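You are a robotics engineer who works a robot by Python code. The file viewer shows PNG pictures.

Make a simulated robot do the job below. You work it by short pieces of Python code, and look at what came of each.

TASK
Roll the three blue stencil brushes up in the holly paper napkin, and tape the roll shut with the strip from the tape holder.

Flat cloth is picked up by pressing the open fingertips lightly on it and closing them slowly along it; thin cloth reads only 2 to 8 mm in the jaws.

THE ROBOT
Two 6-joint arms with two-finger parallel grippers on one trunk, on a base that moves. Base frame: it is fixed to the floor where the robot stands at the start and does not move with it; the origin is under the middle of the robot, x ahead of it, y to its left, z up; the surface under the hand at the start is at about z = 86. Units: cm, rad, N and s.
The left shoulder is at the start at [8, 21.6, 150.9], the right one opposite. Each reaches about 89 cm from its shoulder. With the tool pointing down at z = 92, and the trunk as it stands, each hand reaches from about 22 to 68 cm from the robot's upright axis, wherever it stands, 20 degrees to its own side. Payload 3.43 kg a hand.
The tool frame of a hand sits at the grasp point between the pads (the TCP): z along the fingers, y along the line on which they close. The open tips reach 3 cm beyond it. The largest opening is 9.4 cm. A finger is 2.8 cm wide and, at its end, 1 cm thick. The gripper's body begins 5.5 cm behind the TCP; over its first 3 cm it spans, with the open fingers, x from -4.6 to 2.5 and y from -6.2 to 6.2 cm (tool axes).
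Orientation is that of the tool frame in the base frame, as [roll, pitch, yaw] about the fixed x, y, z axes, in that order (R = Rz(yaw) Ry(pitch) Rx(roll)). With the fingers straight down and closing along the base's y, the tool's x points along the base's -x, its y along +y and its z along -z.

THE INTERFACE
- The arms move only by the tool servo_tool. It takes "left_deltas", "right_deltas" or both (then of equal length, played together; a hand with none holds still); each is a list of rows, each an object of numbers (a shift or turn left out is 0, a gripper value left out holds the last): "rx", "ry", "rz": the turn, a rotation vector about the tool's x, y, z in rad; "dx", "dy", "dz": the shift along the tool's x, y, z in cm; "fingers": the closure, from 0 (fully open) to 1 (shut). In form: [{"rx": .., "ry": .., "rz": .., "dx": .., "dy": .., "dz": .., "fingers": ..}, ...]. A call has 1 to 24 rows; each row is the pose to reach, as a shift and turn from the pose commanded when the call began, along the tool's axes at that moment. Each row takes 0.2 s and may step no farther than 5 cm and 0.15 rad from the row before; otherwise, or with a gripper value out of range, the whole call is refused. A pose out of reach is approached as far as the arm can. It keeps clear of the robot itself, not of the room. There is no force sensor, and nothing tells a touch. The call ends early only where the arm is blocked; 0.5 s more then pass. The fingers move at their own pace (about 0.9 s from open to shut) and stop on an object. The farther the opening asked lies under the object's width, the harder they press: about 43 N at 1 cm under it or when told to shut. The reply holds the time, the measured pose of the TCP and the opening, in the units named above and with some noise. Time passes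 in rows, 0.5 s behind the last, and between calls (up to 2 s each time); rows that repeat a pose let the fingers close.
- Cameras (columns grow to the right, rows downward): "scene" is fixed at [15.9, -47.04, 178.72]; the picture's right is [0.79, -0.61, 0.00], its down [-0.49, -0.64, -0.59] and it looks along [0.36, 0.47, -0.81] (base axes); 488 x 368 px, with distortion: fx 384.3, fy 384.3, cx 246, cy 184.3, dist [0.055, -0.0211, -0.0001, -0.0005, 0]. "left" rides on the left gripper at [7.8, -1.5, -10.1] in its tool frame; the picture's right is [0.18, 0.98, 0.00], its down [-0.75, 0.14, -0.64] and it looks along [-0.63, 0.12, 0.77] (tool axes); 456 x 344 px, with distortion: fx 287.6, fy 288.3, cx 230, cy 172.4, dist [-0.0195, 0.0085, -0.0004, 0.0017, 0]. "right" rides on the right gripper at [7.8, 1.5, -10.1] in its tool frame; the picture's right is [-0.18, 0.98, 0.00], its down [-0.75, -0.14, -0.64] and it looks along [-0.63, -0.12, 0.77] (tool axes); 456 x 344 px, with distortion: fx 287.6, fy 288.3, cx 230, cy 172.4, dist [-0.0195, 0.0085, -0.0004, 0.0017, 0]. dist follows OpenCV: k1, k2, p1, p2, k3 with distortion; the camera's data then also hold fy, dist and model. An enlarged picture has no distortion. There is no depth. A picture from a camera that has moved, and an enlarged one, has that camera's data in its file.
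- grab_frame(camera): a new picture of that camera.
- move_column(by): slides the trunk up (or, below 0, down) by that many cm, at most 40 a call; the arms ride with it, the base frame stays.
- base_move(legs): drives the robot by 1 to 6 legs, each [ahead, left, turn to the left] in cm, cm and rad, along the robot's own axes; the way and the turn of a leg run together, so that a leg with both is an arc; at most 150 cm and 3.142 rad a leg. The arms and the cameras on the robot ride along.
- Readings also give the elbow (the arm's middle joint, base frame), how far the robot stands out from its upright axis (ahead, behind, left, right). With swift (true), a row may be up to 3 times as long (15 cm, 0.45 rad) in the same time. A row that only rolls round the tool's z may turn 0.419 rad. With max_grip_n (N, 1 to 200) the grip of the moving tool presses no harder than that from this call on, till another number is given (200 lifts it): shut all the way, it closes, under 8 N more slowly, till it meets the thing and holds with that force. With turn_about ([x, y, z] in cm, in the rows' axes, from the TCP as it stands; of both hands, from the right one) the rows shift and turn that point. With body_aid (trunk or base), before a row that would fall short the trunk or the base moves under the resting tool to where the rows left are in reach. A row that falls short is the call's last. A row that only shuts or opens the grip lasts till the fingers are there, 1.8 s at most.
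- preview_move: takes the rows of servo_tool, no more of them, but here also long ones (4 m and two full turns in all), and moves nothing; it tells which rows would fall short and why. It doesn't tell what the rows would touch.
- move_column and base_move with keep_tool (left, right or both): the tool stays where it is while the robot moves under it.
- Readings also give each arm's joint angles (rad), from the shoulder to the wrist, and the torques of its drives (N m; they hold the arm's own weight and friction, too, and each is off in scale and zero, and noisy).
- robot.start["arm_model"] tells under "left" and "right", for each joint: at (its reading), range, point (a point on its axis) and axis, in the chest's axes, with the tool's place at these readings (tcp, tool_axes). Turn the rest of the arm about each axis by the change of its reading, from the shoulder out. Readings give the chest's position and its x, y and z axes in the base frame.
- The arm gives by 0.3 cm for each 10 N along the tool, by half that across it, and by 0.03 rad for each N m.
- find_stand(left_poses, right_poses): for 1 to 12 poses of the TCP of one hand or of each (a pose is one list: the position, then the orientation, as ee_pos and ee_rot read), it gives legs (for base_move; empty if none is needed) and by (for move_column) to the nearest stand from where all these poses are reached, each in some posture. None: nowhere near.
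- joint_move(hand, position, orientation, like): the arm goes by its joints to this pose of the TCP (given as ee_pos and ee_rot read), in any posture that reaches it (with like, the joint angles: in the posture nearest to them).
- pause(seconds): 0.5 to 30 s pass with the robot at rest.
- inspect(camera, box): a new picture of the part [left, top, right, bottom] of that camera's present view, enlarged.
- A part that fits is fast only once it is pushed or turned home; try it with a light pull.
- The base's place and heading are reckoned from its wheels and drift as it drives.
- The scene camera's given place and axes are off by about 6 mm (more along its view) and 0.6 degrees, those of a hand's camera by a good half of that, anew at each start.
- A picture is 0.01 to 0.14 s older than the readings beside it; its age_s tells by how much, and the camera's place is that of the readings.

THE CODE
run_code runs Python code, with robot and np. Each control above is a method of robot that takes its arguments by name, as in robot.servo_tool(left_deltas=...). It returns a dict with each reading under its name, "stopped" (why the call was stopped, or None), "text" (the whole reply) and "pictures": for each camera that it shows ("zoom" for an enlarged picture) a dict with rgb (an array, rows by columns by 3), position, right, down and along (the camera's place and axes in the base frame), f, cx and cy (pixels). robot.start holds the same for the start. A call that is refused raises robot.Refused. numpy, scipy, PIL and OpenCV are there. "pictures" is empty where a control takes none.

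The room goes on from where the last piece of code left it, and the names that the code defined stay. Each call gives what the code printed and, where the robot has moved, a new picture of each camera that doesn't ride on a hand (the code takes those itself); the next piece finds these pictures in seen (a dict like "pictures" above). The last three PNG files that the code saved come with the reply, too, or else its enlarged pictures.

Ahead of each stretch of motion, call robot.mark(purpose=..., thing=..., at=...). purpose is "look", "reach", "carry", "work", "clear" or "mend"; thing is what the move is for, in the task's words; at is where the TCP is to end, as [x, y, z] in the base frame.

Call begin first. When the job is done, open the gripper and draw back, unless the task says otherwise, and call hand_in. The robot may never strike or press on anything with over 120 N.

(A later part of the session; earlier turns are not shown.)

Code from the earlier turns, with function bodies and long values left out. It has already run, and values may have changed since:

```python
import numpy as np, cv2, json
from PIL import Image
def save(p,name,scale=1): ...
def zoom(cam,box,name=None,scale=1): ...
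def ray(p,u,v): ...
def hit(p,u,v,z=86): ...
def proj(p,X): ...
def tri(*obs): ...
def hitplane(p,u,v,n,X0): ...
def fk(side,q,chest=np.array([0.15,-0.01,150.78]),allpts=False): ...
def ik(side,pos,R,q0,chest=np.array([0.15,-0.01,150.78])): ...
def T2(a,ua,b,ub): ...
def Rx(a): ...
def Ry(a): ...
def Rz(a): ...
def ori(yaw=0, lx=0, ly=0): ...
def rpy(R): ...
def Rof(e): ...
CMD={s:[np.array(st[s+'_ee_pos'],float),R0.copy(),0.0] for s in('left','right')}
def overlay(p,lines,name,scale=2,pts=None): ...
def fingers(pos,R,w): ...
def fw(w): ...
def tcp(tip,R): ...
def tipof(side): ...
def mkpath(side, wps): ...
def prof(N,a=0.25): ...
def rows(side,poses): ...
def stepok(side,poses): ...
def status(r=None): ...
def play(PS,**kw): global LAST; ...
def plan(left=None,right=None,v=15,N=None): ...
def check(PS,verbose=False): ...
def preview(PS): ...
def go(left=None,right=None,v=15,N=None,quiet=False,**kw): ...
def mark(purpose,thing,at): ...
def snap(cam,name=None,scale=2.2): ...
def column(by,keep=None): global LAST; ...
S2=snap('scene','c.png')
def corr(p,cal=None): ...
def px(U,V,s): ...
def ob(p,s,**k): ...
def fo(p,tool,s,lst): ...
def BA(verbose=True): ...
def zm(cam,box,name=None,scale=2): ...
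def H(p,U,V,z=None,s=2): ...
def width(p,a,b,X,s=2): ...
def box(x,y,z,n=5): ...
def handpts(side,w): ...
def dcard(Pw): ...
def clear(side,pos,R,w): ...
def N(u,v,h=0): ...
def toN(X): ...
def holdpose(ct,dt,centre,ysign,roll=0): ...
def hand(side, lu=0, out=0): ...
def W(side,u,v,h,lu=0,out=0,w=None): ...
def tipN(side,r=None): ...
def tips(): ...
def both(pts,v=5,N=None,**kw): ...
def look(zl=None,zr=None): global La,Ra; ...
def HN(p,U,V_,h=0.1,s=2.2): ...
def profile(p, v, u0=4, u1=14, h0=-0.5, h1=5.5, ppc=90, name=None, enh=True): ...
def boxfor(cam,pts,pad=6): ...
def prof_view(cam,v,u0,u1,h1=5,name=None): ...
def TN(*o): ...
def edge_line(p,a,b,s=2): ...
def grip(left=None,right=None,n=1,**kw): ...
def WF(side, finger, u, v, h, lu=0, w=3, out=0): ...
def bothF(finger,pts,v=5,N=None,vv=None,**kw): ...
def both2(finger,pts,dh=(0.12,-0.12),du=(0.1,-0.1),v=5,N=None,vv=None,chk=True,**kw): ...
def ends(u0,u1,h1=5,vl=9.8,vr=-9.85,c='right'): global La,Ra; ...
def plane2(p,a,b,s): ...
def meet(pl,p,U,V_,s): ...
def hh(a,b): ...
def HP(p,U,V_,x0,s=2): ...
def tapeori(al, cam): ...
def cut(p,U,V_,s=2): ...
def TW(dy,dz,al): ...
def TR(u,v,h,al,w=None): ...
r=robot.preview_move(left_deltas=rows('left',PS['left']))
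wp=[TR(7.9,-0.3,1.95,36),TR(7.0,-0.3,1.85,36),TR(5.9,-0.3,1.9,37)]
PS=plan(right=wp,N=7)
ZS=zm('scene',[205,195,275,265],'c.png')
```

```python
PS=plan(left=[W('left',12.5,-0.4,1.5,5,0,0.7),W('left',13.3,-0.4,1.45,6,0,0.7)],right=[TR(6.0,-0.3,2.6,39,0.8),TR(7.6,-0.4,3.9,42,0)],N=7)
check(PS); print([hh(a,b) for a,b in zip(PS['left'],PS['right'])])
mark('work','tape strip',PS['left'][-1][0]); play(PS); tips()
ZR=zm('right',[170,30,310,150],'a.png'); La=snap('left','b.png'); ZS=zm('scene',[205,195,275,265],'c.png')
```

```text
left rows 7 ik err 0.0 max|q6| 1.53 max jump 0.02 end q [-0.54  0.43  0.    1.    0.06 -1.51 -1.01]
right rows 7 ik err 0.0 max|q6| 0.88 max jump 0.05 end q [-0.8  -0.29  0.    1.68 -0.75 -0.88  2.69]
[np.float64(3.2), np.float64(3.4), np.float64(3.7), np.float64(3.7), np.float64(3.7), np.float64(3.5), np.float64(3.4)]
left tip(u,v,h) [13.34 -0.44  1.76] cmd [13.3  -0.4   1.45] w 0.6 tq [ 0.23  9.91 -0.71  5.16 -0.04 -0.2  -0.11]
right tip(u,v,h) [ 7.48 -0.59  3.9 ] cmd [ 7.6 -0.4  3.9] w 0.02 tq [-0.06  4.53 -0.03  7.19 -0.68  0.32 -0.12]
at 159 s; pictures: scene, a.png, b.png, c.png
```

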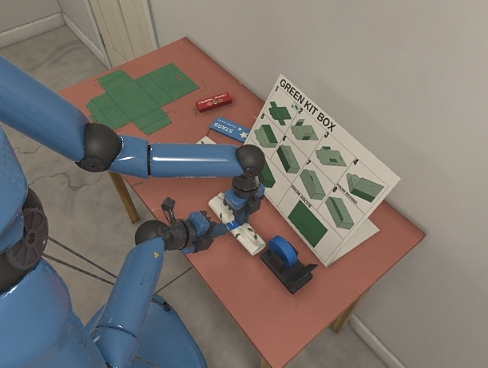

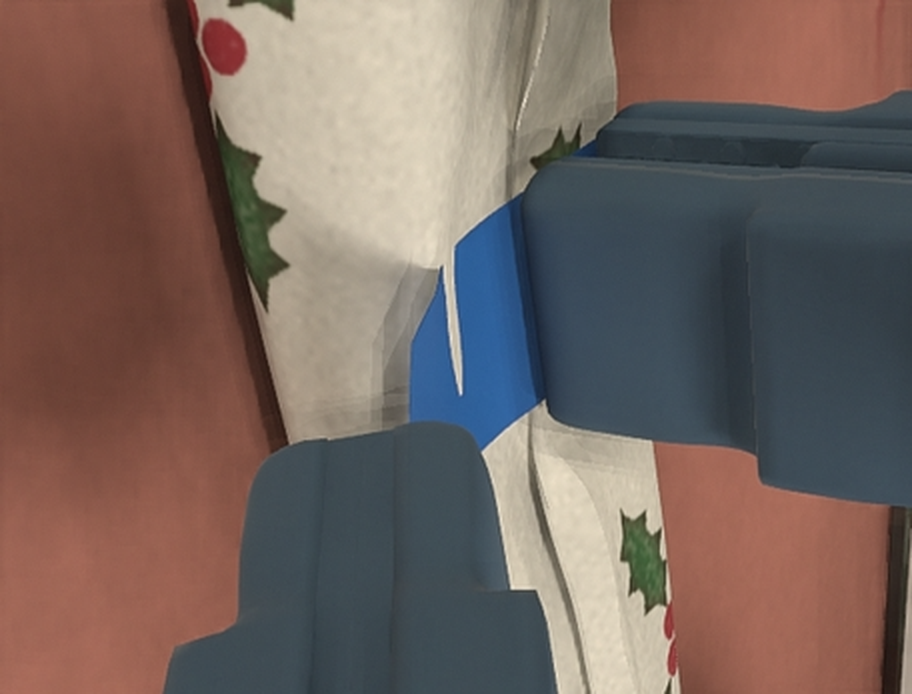

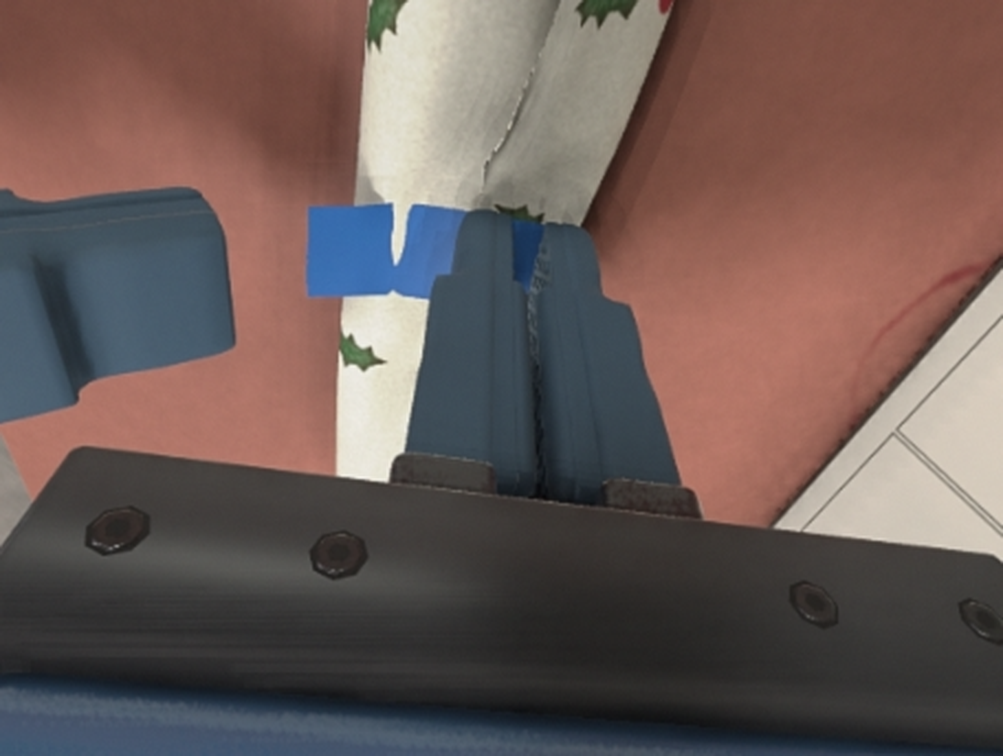

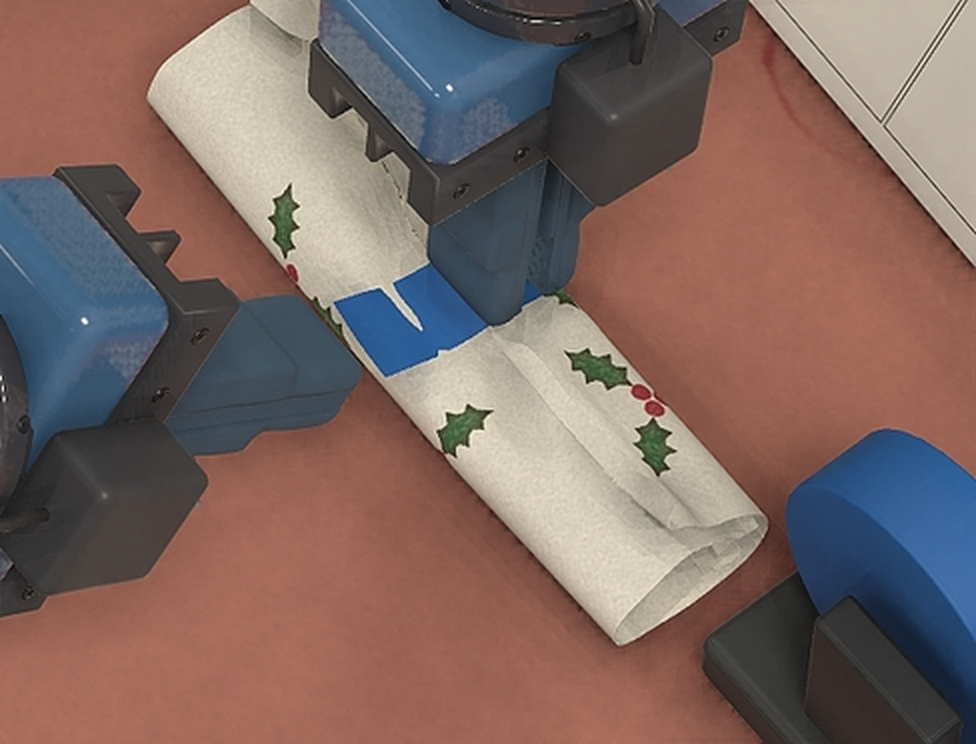

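```python
wp=[TR(9.0,-0.3,3.7,42),TR(9.85,-0.3,2.7,42),TR(9.95,-0.3,1.9,42),TR(10.1,-0.3,1.3,42)]
PS=plan(right=wp,N=8); check(PS); print([hh(CMD['left'],b) for b in PS['right']])
r=robot.preview_move(right_deltas=rows('right',PS['right'])); print(r['text'])
if 'every row is in reach' in r['text']:
    mark('work','tape strip',PS['right'][-1][0]); play(PS); tips()
    ZR=zm('right',[170,30,310,150],'a.png'); La=snap('left','b.png'); ZS=zm('scene',[205,195,275,265],'c.png')
```

```text
right rows 8 ik err 0.0 max|q6| 0.87 max jump 0.03 end q [-0.74 -0.22  0.    1.54 -0.76 -0.78  2.69]
[np.float64(3.2), np.float64(2.6), np.float64(2.0), np.float64(1.4), np.float64(1.1), np.float64(1.4), np.float64(1.4), np.float64(1.3)]
every row is in reach
left tip(u,v,h) [13.31 -0.43  1.77] cmd [13.3  -0.4   1.45] w 0.61 tq [ 0.42 10.34 -0.89  5.12 -0.09 -0.22 -0.11]
right tip(u,v,h) [10.04 -0.19  1.46] cmd [10.1 -0.3  1.3] w 0.02 tq [-0.17  5.09  0.25  6.25 -0.54  0.34 -0.2 ]
at 160 s; pictures: scene, a.png, b.png, c.png
```

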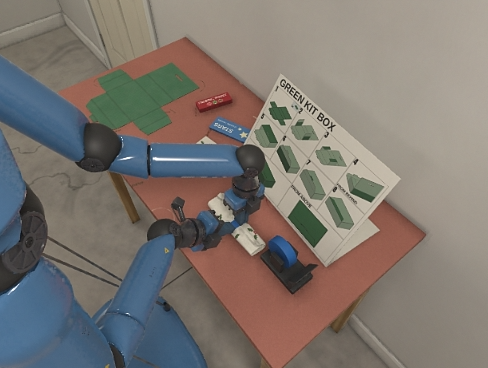

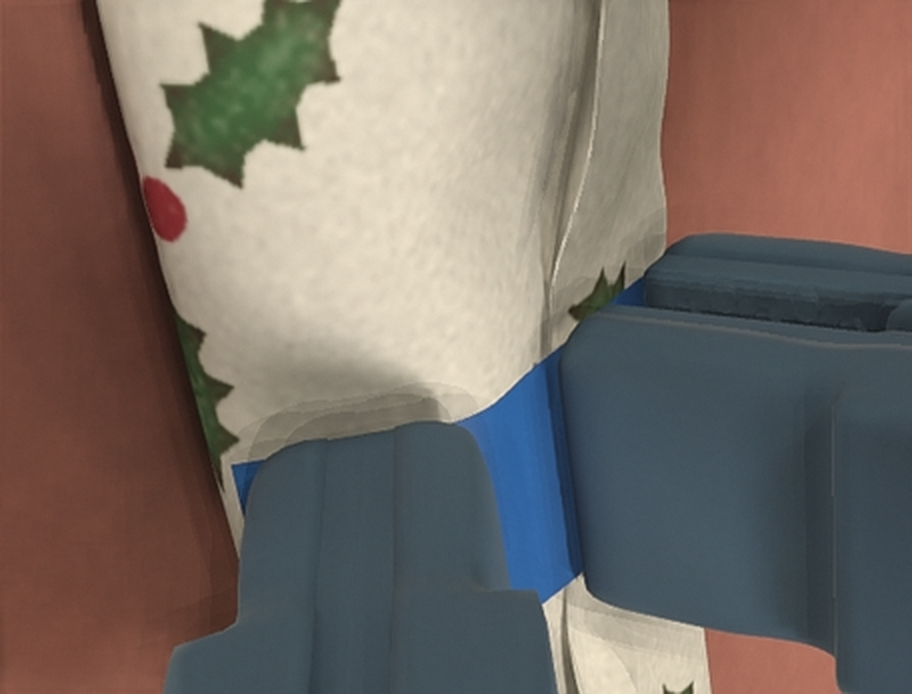

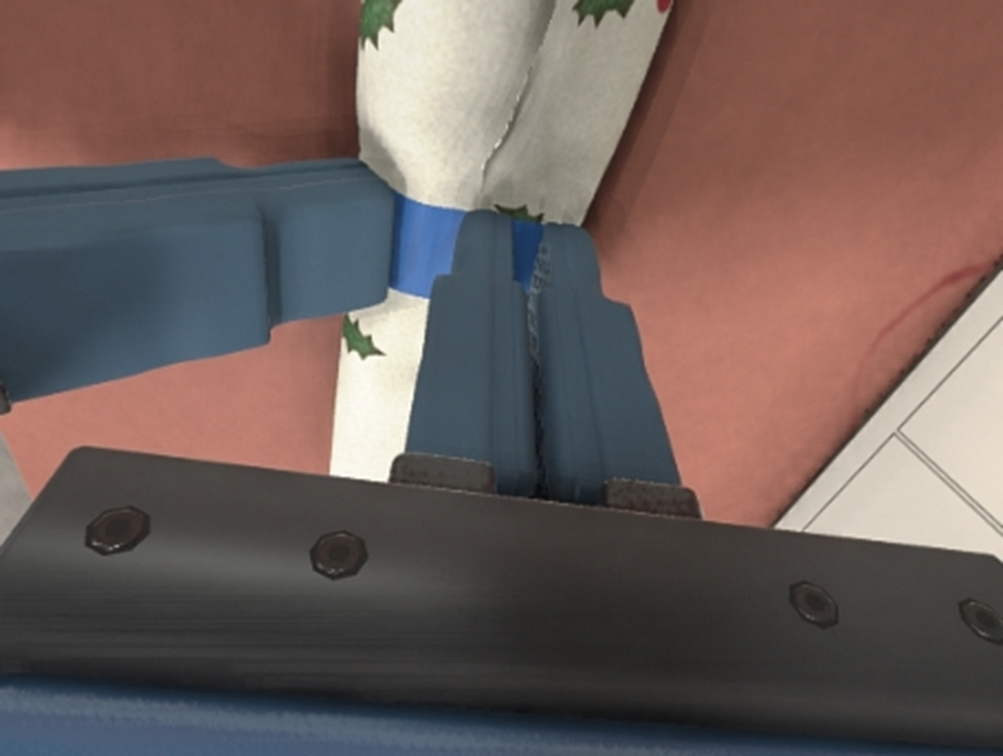

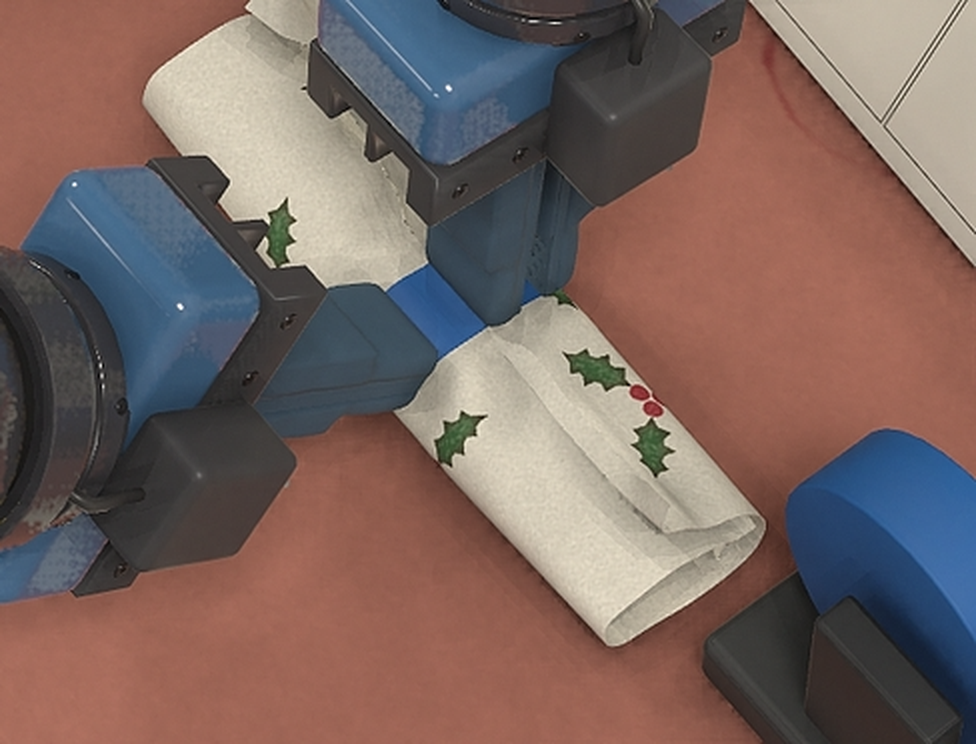

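```python
go(right=[TR(10.35,-0.3,1.08,42)],N=3,quiet=True); tips()
```

```text
left tip(u,v,h) [13.3  -0.44  1.81] cmd [13.3  -0.4   1.45] w 0.6 tq [ 0.44  9.83 -1.01  5.1  -0.11 -0.34  0.01]
right tip(u,v,h) [10.2  -0.31  1.31] cmd [10.35 -0.3   1.08] w 0.02 tq [ 1.22  4.61 -0.16  5.77 -0.61  0.05 -0.16]
at 161 s; pictures: scene
```

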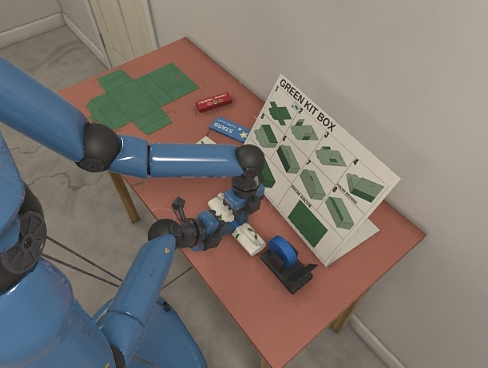

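```python
PS=plan(right=[TR(9.2,-0.3,2.2,42),TR(6.5,-0.8,4.6,44,1.5),TR(3.5,-3.0,7.5,48,4)],v=10); check(PS)
mark('clear','tape strip',PS['right'][-1][0]); play(PS); tips()
Ra=snap('right','a.png'); ZA=zm('left',[130,50,300,180],'b.png'); ZS=zm('scene',[222,205,262,240],'c.png')
```

```text
right rows 7 ik err 0.0 max|q6| 1.03 max jump 0.08 end q [-0.78 -0.41  0.    1.94 -0.57 -1.03  2.5 ]
left tip(u,v,h) [13.36 -0.43  1.79] cmd [13.3  -0.4   1.45] w 0.6 tq [ 0.83  9.22 -0.83  5.47 -0.06 -0.2  -0.08]
right tip(u,v,h) [ 3.41 -2.98  7.53] cmd [ 3.5 -3.   7.5] w 3.99 tq [-0.87  2.38 -0.33  6.72 -0.74  0.41 -0.16]
at 163 s; pictures: scene, a.png, b.png, c.png
```

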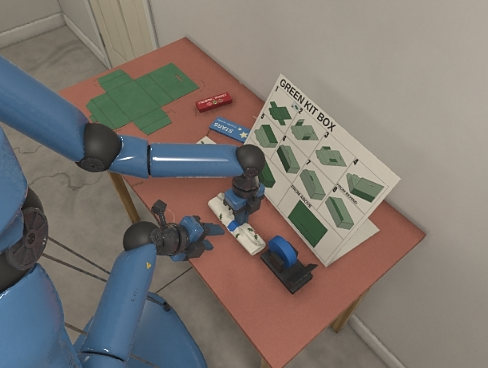

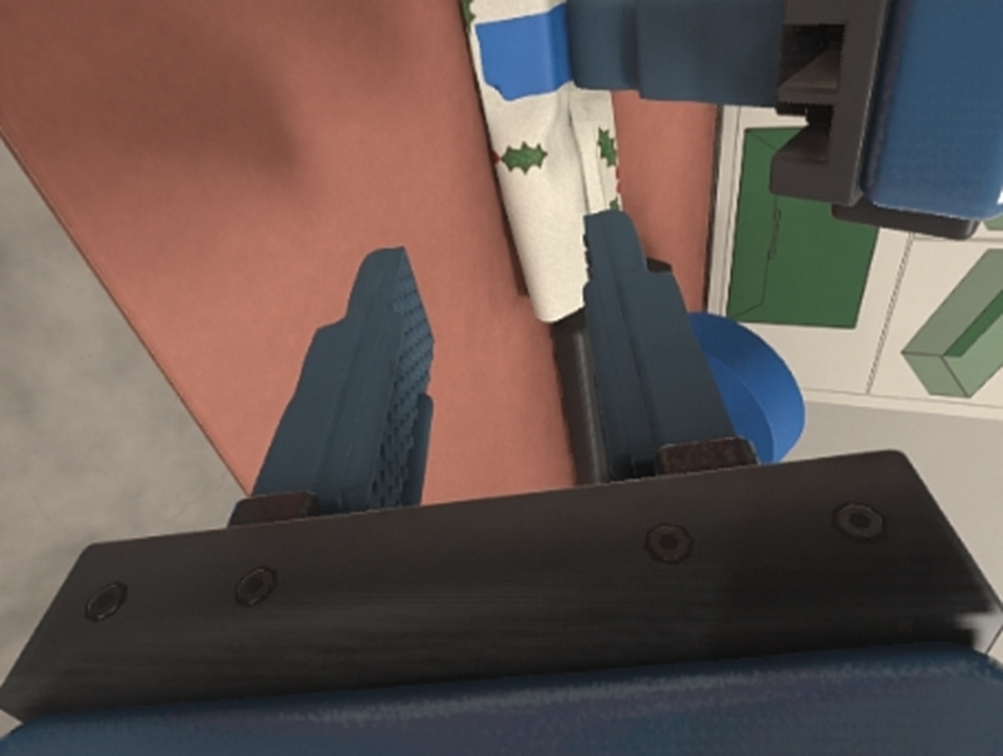

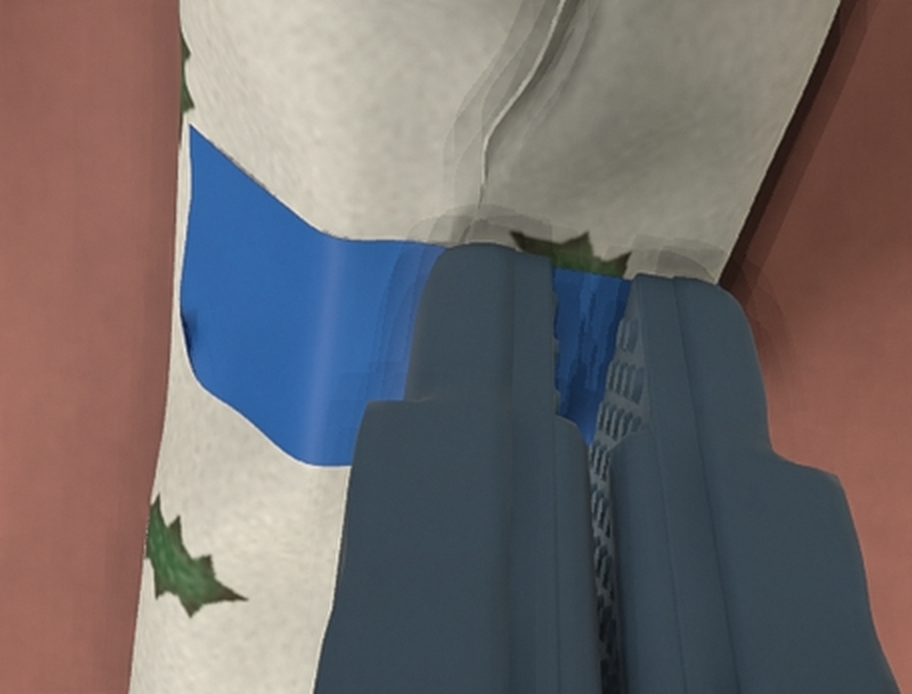

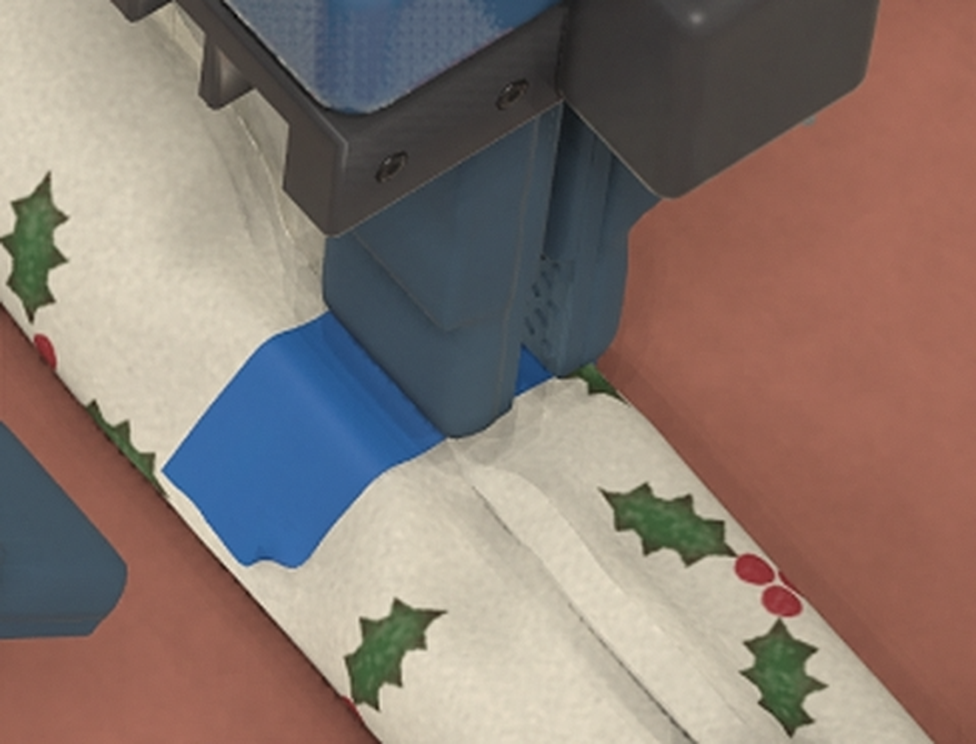

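```python
mark('clear','napkin roll',W('left',12.6,-0.4,4.0,4)[0])
go(left=[W('left',13.3,-0.4,2.6,6,0,0.7),W('left',12.6,-0.4,4.0,6,0,6.6)],N=5,quiet=True); tips()
La=snap('left','a.png'); ZA=zm('left',[170,60,330,190],'b.png'); ZS=zm('scene',[200,190,280,270],'c.png')
```

```text
left tip(u,v,h) [12.6  -0.37  4.02] cmd [12.6 -0.4  4. ] w 6.62 tq [ 0.03 12.08 -1.28  6.96  0.27 -0.26 -0.11]
right tip(u,v,h) [ 3.43 -2.98  7.51] cmd [ 3.5 -3.   7.5] w 3.99 tq [-0.32  2.76 -0.28  7.09 -0.55  0.52 -0.09]
at 164 s; pictures: scene, a.png, b.png, c.png
```

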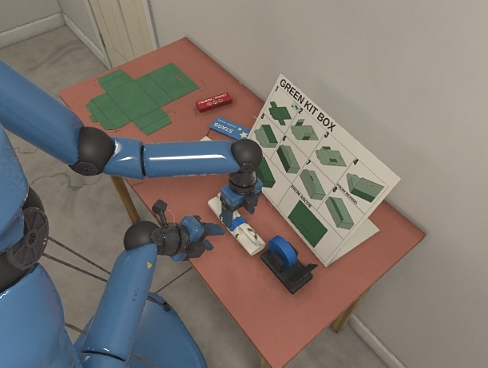

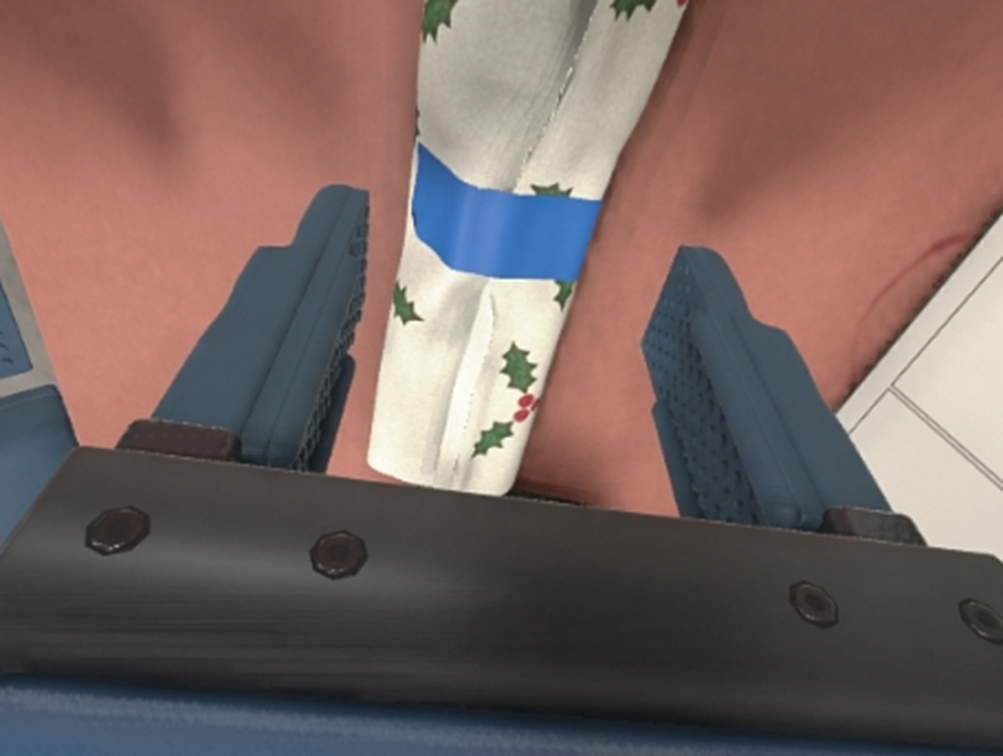

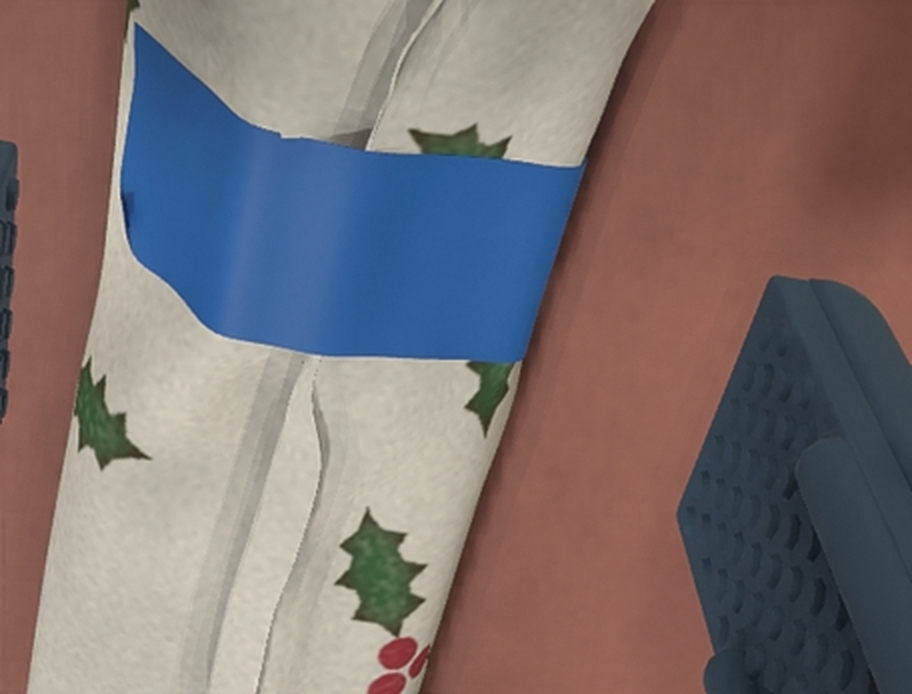

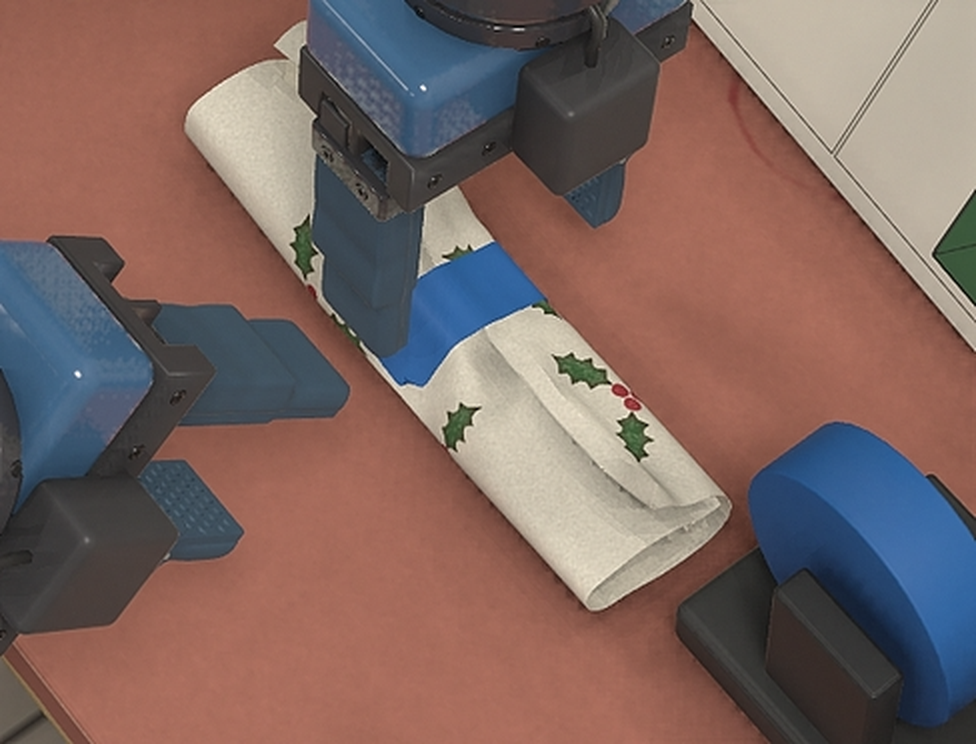

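```python
a_,b_=HN(La,411,205,0.9),HN(La,591,242,0.9); print(a_,b_)
uc=(a_[0]+b_[0])/2; vc=-0.5
park=(np.array([38,-21,103.]),ori(-20,-18,-6),0.0)
PS=plan(left=[W('left',uc+0.2,vc,2.8,2,0,6.6),W('left',uc,vc,1.6,0,0,6.4),W('left',uc,vc,0.45,0,0,6.2)],right=[(np.array([35.5,-12,99.]),ori(-62,-32,-3),fw(7)),park],v=16)
check(PS); print([hh(a,b) for a,b in zip(PS['left'],PS['right'])])
r=robot.preview_move(**{s+'_deltas':rows(s,v[:24]) for s,v in PS.items()}); print(r['text'])
if 'every row is in reach' in r['text']:
    mark('work','tape strip',PS['left'][-1][0]); play(PS)
    wr=b_[0]-a_[0]
    grip(left=wr-0.9,n=2,max_grip_n=8); tips()
    La=snap('left','a.png'); Ra=snap('right','b.png')
```

```text
[ 9.49 -0.87  0.9 ] [14.39 -0.82  0.9 ]
left rows 15 ik err 0.0 max|q6| 1.61 max jump 0.02 end q [-0.59  0.33  0.    1.11  0.   -1.44 -0.96]
right rows 15 ik err 0.0 max|q6| 1.61 max jump 0.2 end q [ 0.07 -0.3   0.    2.22  0.13 -1.61  0.29]
[np.float64(2.6), np.float64(2.7), np.float64(2.7), np.float64(2.6), np.float64(2.4), np.float64(2.6), np.float64(3.0), np.float64(3.6), np.float64(4.2), np.float64(4.9), np.float64(5.8), np.float64(6.4), np.float64(7.0), np.float64(7.3), np.float64(7.5)]
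every row is in reach
left tip(u,v,h) [11.9  -0.48  0.39] cmd [11.94 -0.5   0.45] w 4.0 tq [ 0.5  10.98 -0.98  6.68  0.12 -0.13 -0.06]
right tip(u,v,h) [  4.01 -16.94  14.  ] cmd [  4.1  -16.85  14.13] w 9.17 tq [ 0.18  4.09 -0.44  6.84  0.15  0.29 -0.12]
at 173 s; pictures: scene, a.png, b.png
```

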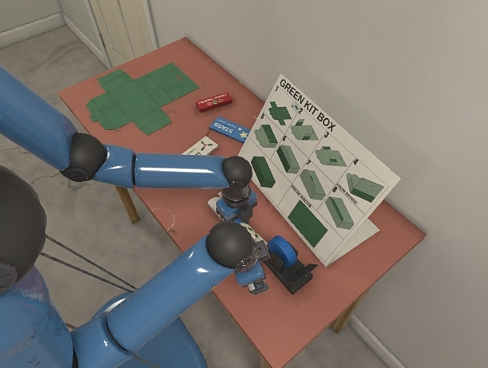

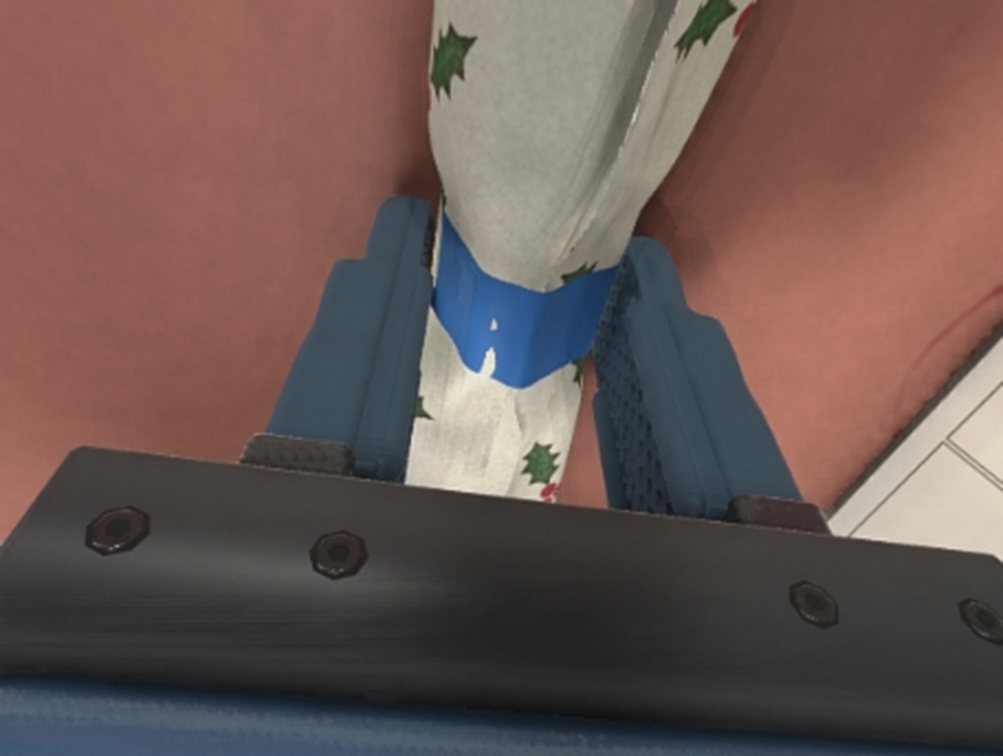

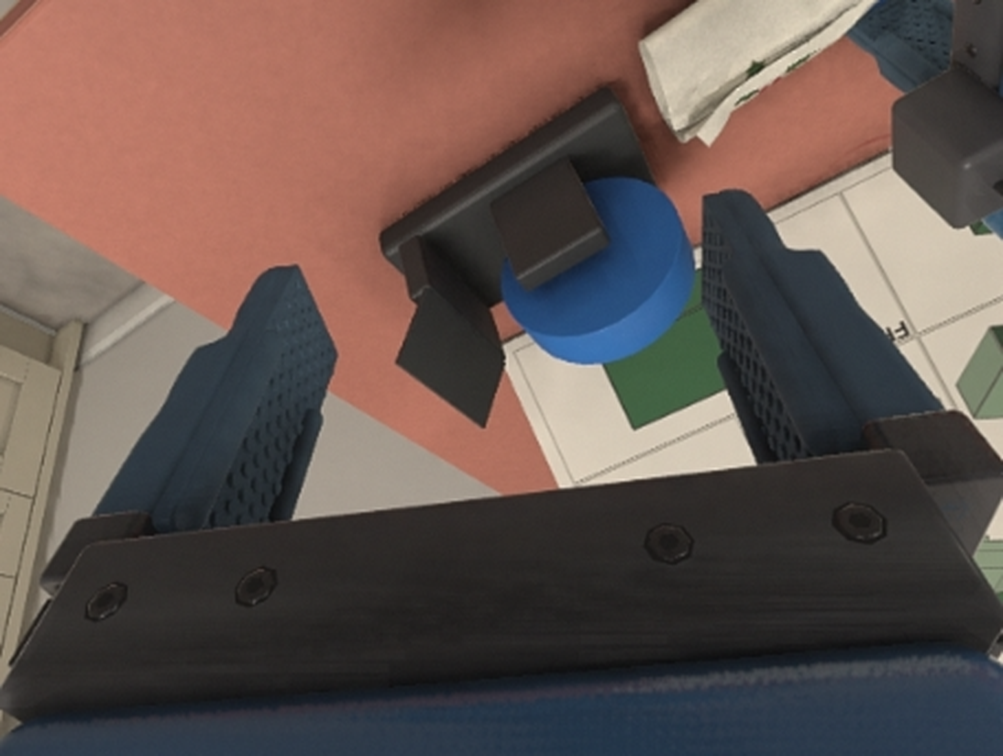

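```python
grip(left=6.6,max_grip_n=200)
pk=W('left',9,14,9.5,-10,8,9.4)
mark('clear','napkin roll',pk[0])
go(left=[W('left',uc,vc,2.8,0,0,7.5),W('left',uc-0.4,2,5.8,-2,2,9.4),pk],v=14,quiet=True); tips()
La=snap('left','a.png'); Ra=snap('right','b.png'); ZS=zm('scene',[190,185,290,275],'c.png')
```

```text
left tip(u,v,h) [ 9.01 14.11  9.56] cmd [ 9.  14.   9.5] w 9.39 tq [ 0.04  6.42 -1.42  7.75  0.18 -0.02 -0.07]
right tip(u,v,h) [  4.   -16.94  14.01] cmd [  4.1  -16.85  14.13] w 9.17 tq [-0.53  3.72 -0.32  6.45  0.03  0.31 -0.18]
at 180 s; pictures: scene, a.png, b.png, c.png
```

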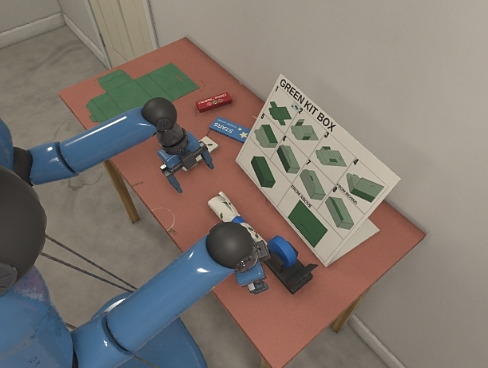

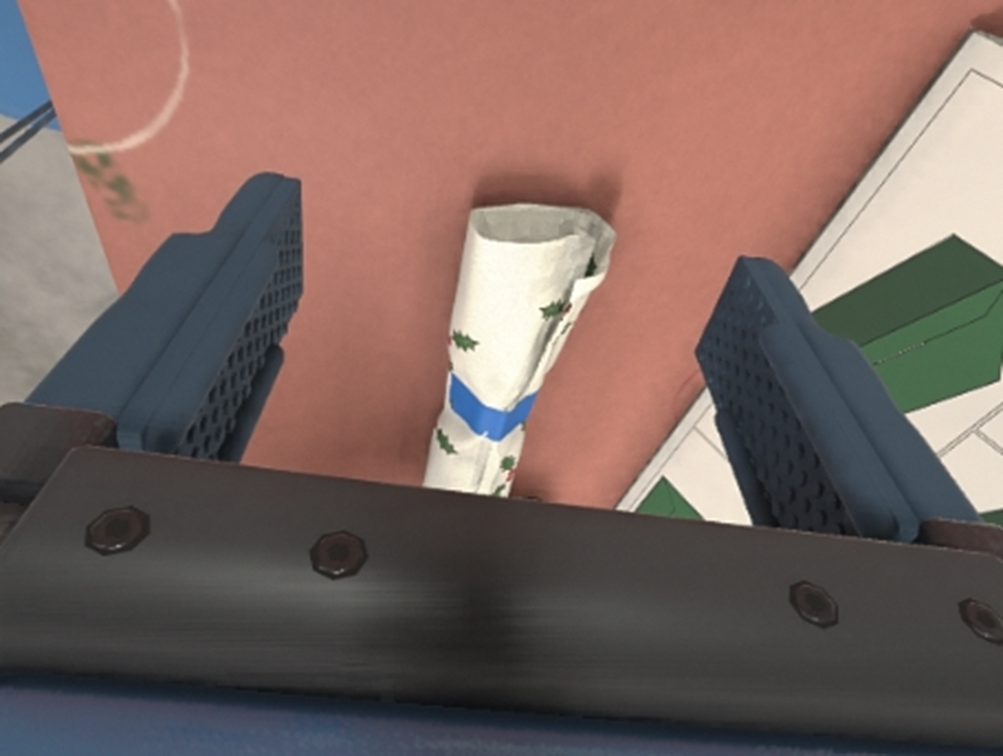

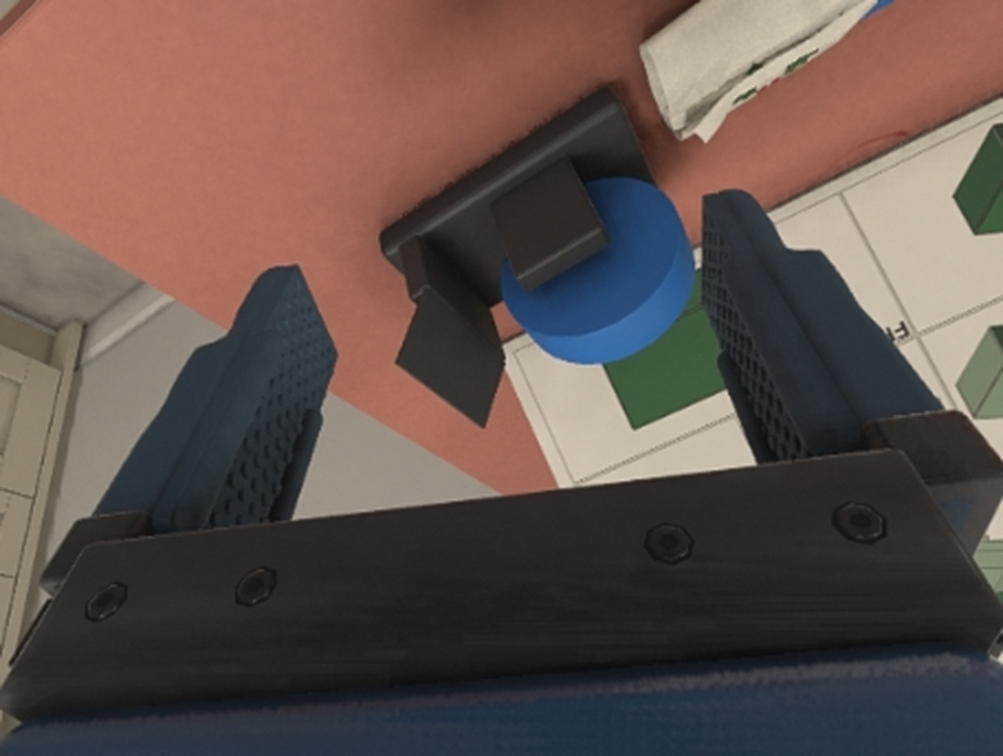

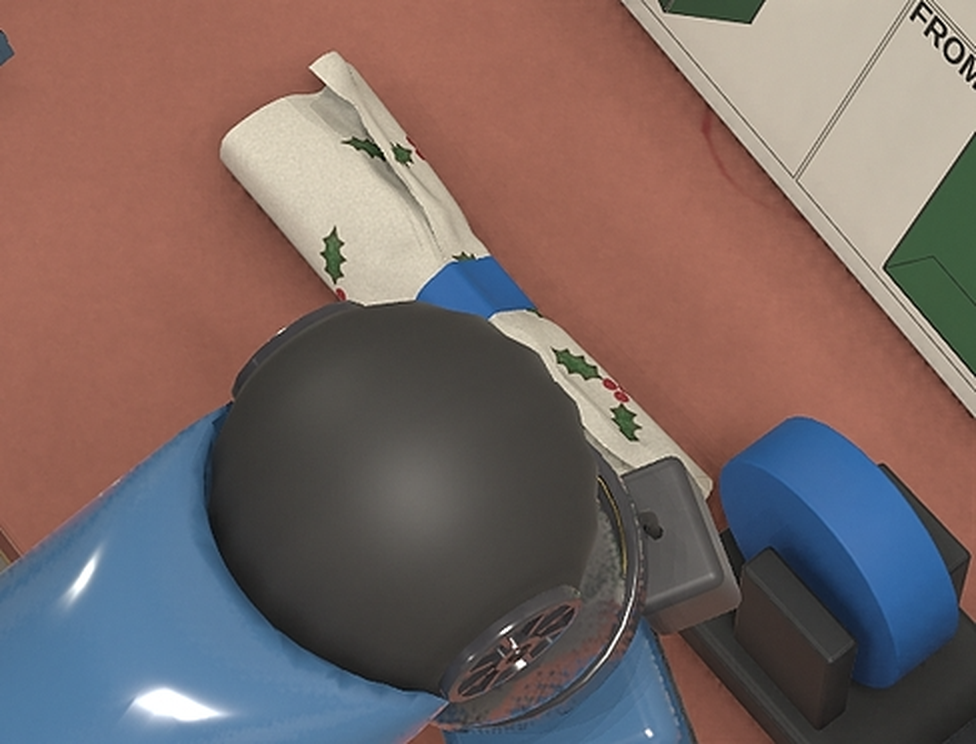

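```python
LAST=robot.pause(seconds=5)
ZA=zm('left',[180,80,300,230],'a.png'); prof_view('left',9.8,7,17,6,'b.png')
Sn=snap('scene')
d=np.abs(Sn['rgb'].astype(float)-S2['rgb'].astype(float)).mean(2)
Image.fromarray(np.hstack([cv2.resize(np.asarray(Sn['rgb']).astype(np.uint8)[30:320,90:440],None,fx=1.6,fy=1.6),cv2.resize(np.repeat(np.clip(d*5,0,255).astype(np.uint8)[30:320,90:440,None],3,2),None,fx=1.6,fy=1.6)])).save('c.png')
```

```text
at 185 s; pictures: scene, a.png, b.png, c.png
```

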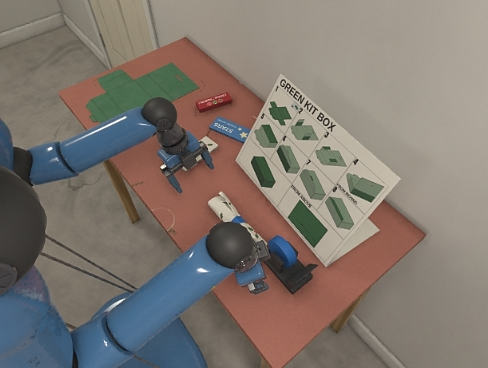

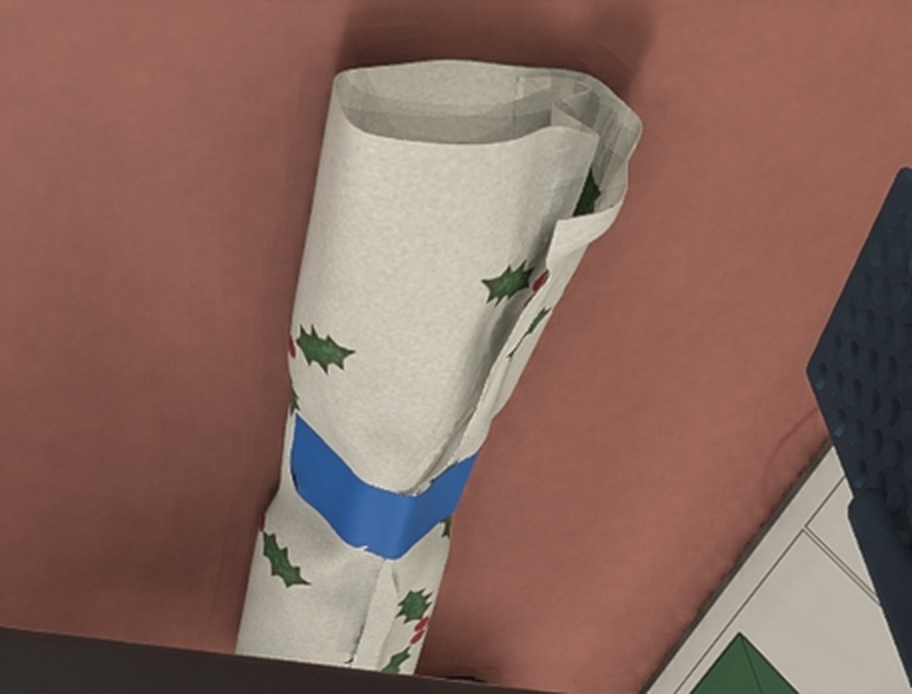

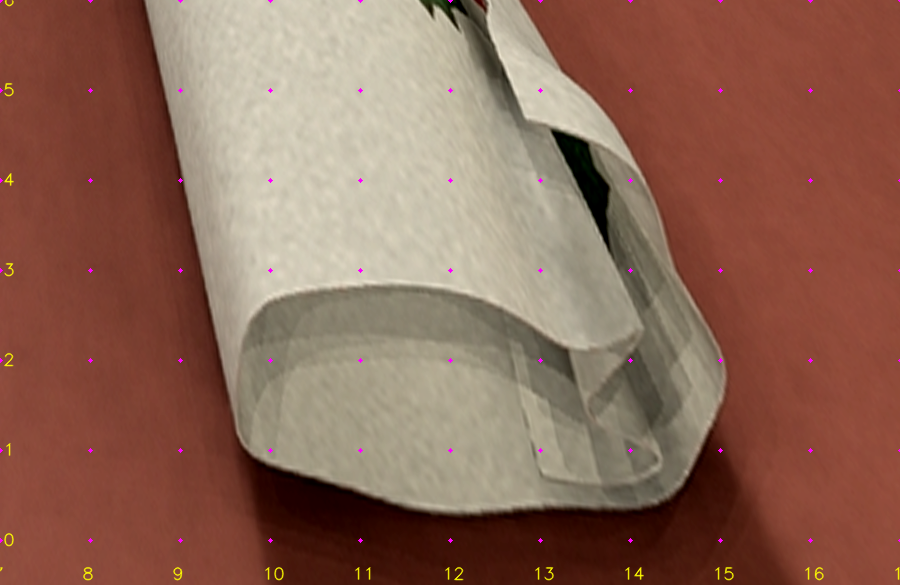

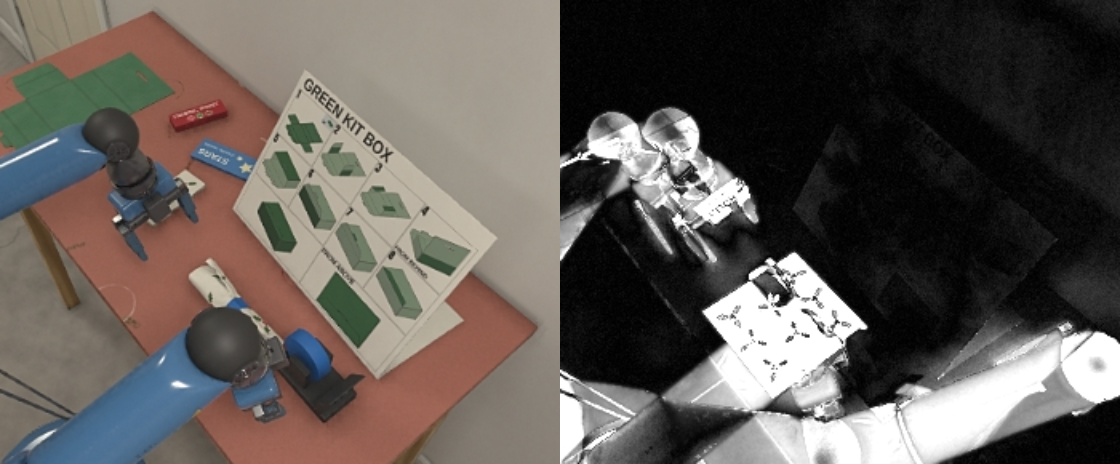

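```python
wp=[W('left',11.8,3.5,6.8,-1,2,2.5),W('left',12.8,-0.4,4.2,3,0,0.7),W('left',12.8,-0.4,2.6,3,0,0.7),W('left',12.8,-0.4,1.55,3,0,0.7)]
PS=plan(left=wp,v=13); check(PS)
mark('mend','napkin roll',PS['left'][-1][0]); play(PS); tips()
La=snap('left','a.png')
```

```text
left rows 10 ik err 0.0 max|q6| 1.67 max jump 0.16 end q [-0.57  0.38  0.    1.07  0.03 -1.5  -0.99]
left tip(u,v,h) [12.89 -0.37  1.73] cmd [12.8  -0.4   1.55] w 0.79 tq [-0.16 10.67 -1.    5.42  0.3  -0.04 -0.04]
right tip(u,v,h) [  4.02 -16.82  14.11] cmd [  4.1  -16.85  14.13] w 9.17 tq [-0.18  3.68 -0.26  6.82  0.1   0.4  -0.11]
at 187 s; pictures: scene, a.png
```

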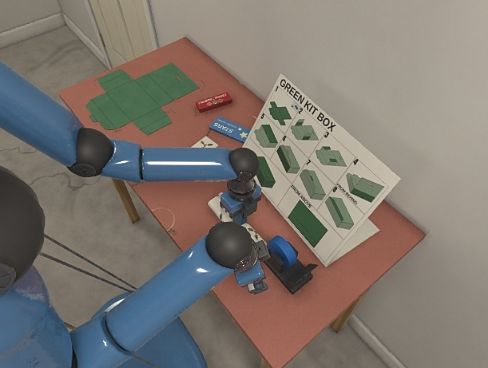

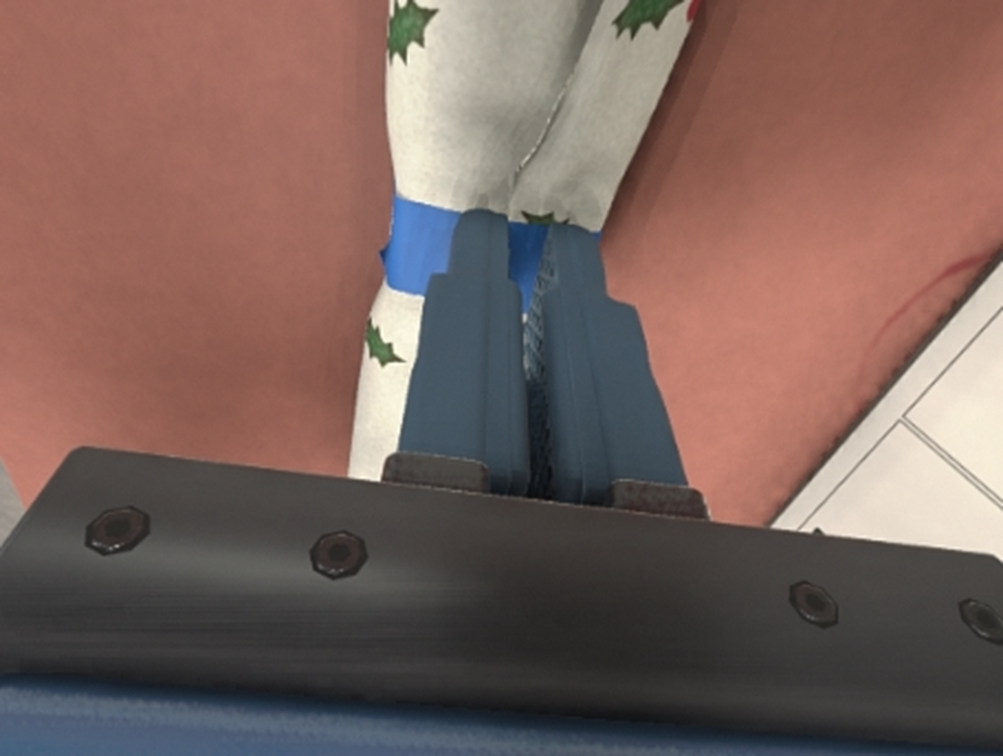

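```python
mark('mend','napkin roll',W('left',8.6,-0.4,1.52,-3)[0])
go(left=[W('left',10.7,-0.4,1.55,0,0,0.7),W('left',8.6,-0.4,1.52,-3,0,0.7)],N=9,quiet=True); tips()
La=snap('left','a.png'); Ra=snap('right','b.png'); ZS=zm('scene',[190,185,290,275],'c.png')
```

```text
left tip(u,v,h) [ 8.65 -0.44  1.84] cmd [ 8.6  -0.4   1.52] w 0.69 tq [-0.18  7.53 -0.96  5.67  0.31 -0.26 -0.07]
right tip(u,v,h) [  4.03 -16.85  14.09] cmd [  4.1  -16.85  14.13] w 9.17 tq [-0.32  3.65 -0.14  6.54  0.05  0.37 -0.26]
at 193 s; pictures: scene, a.png, b.png, c.png
```

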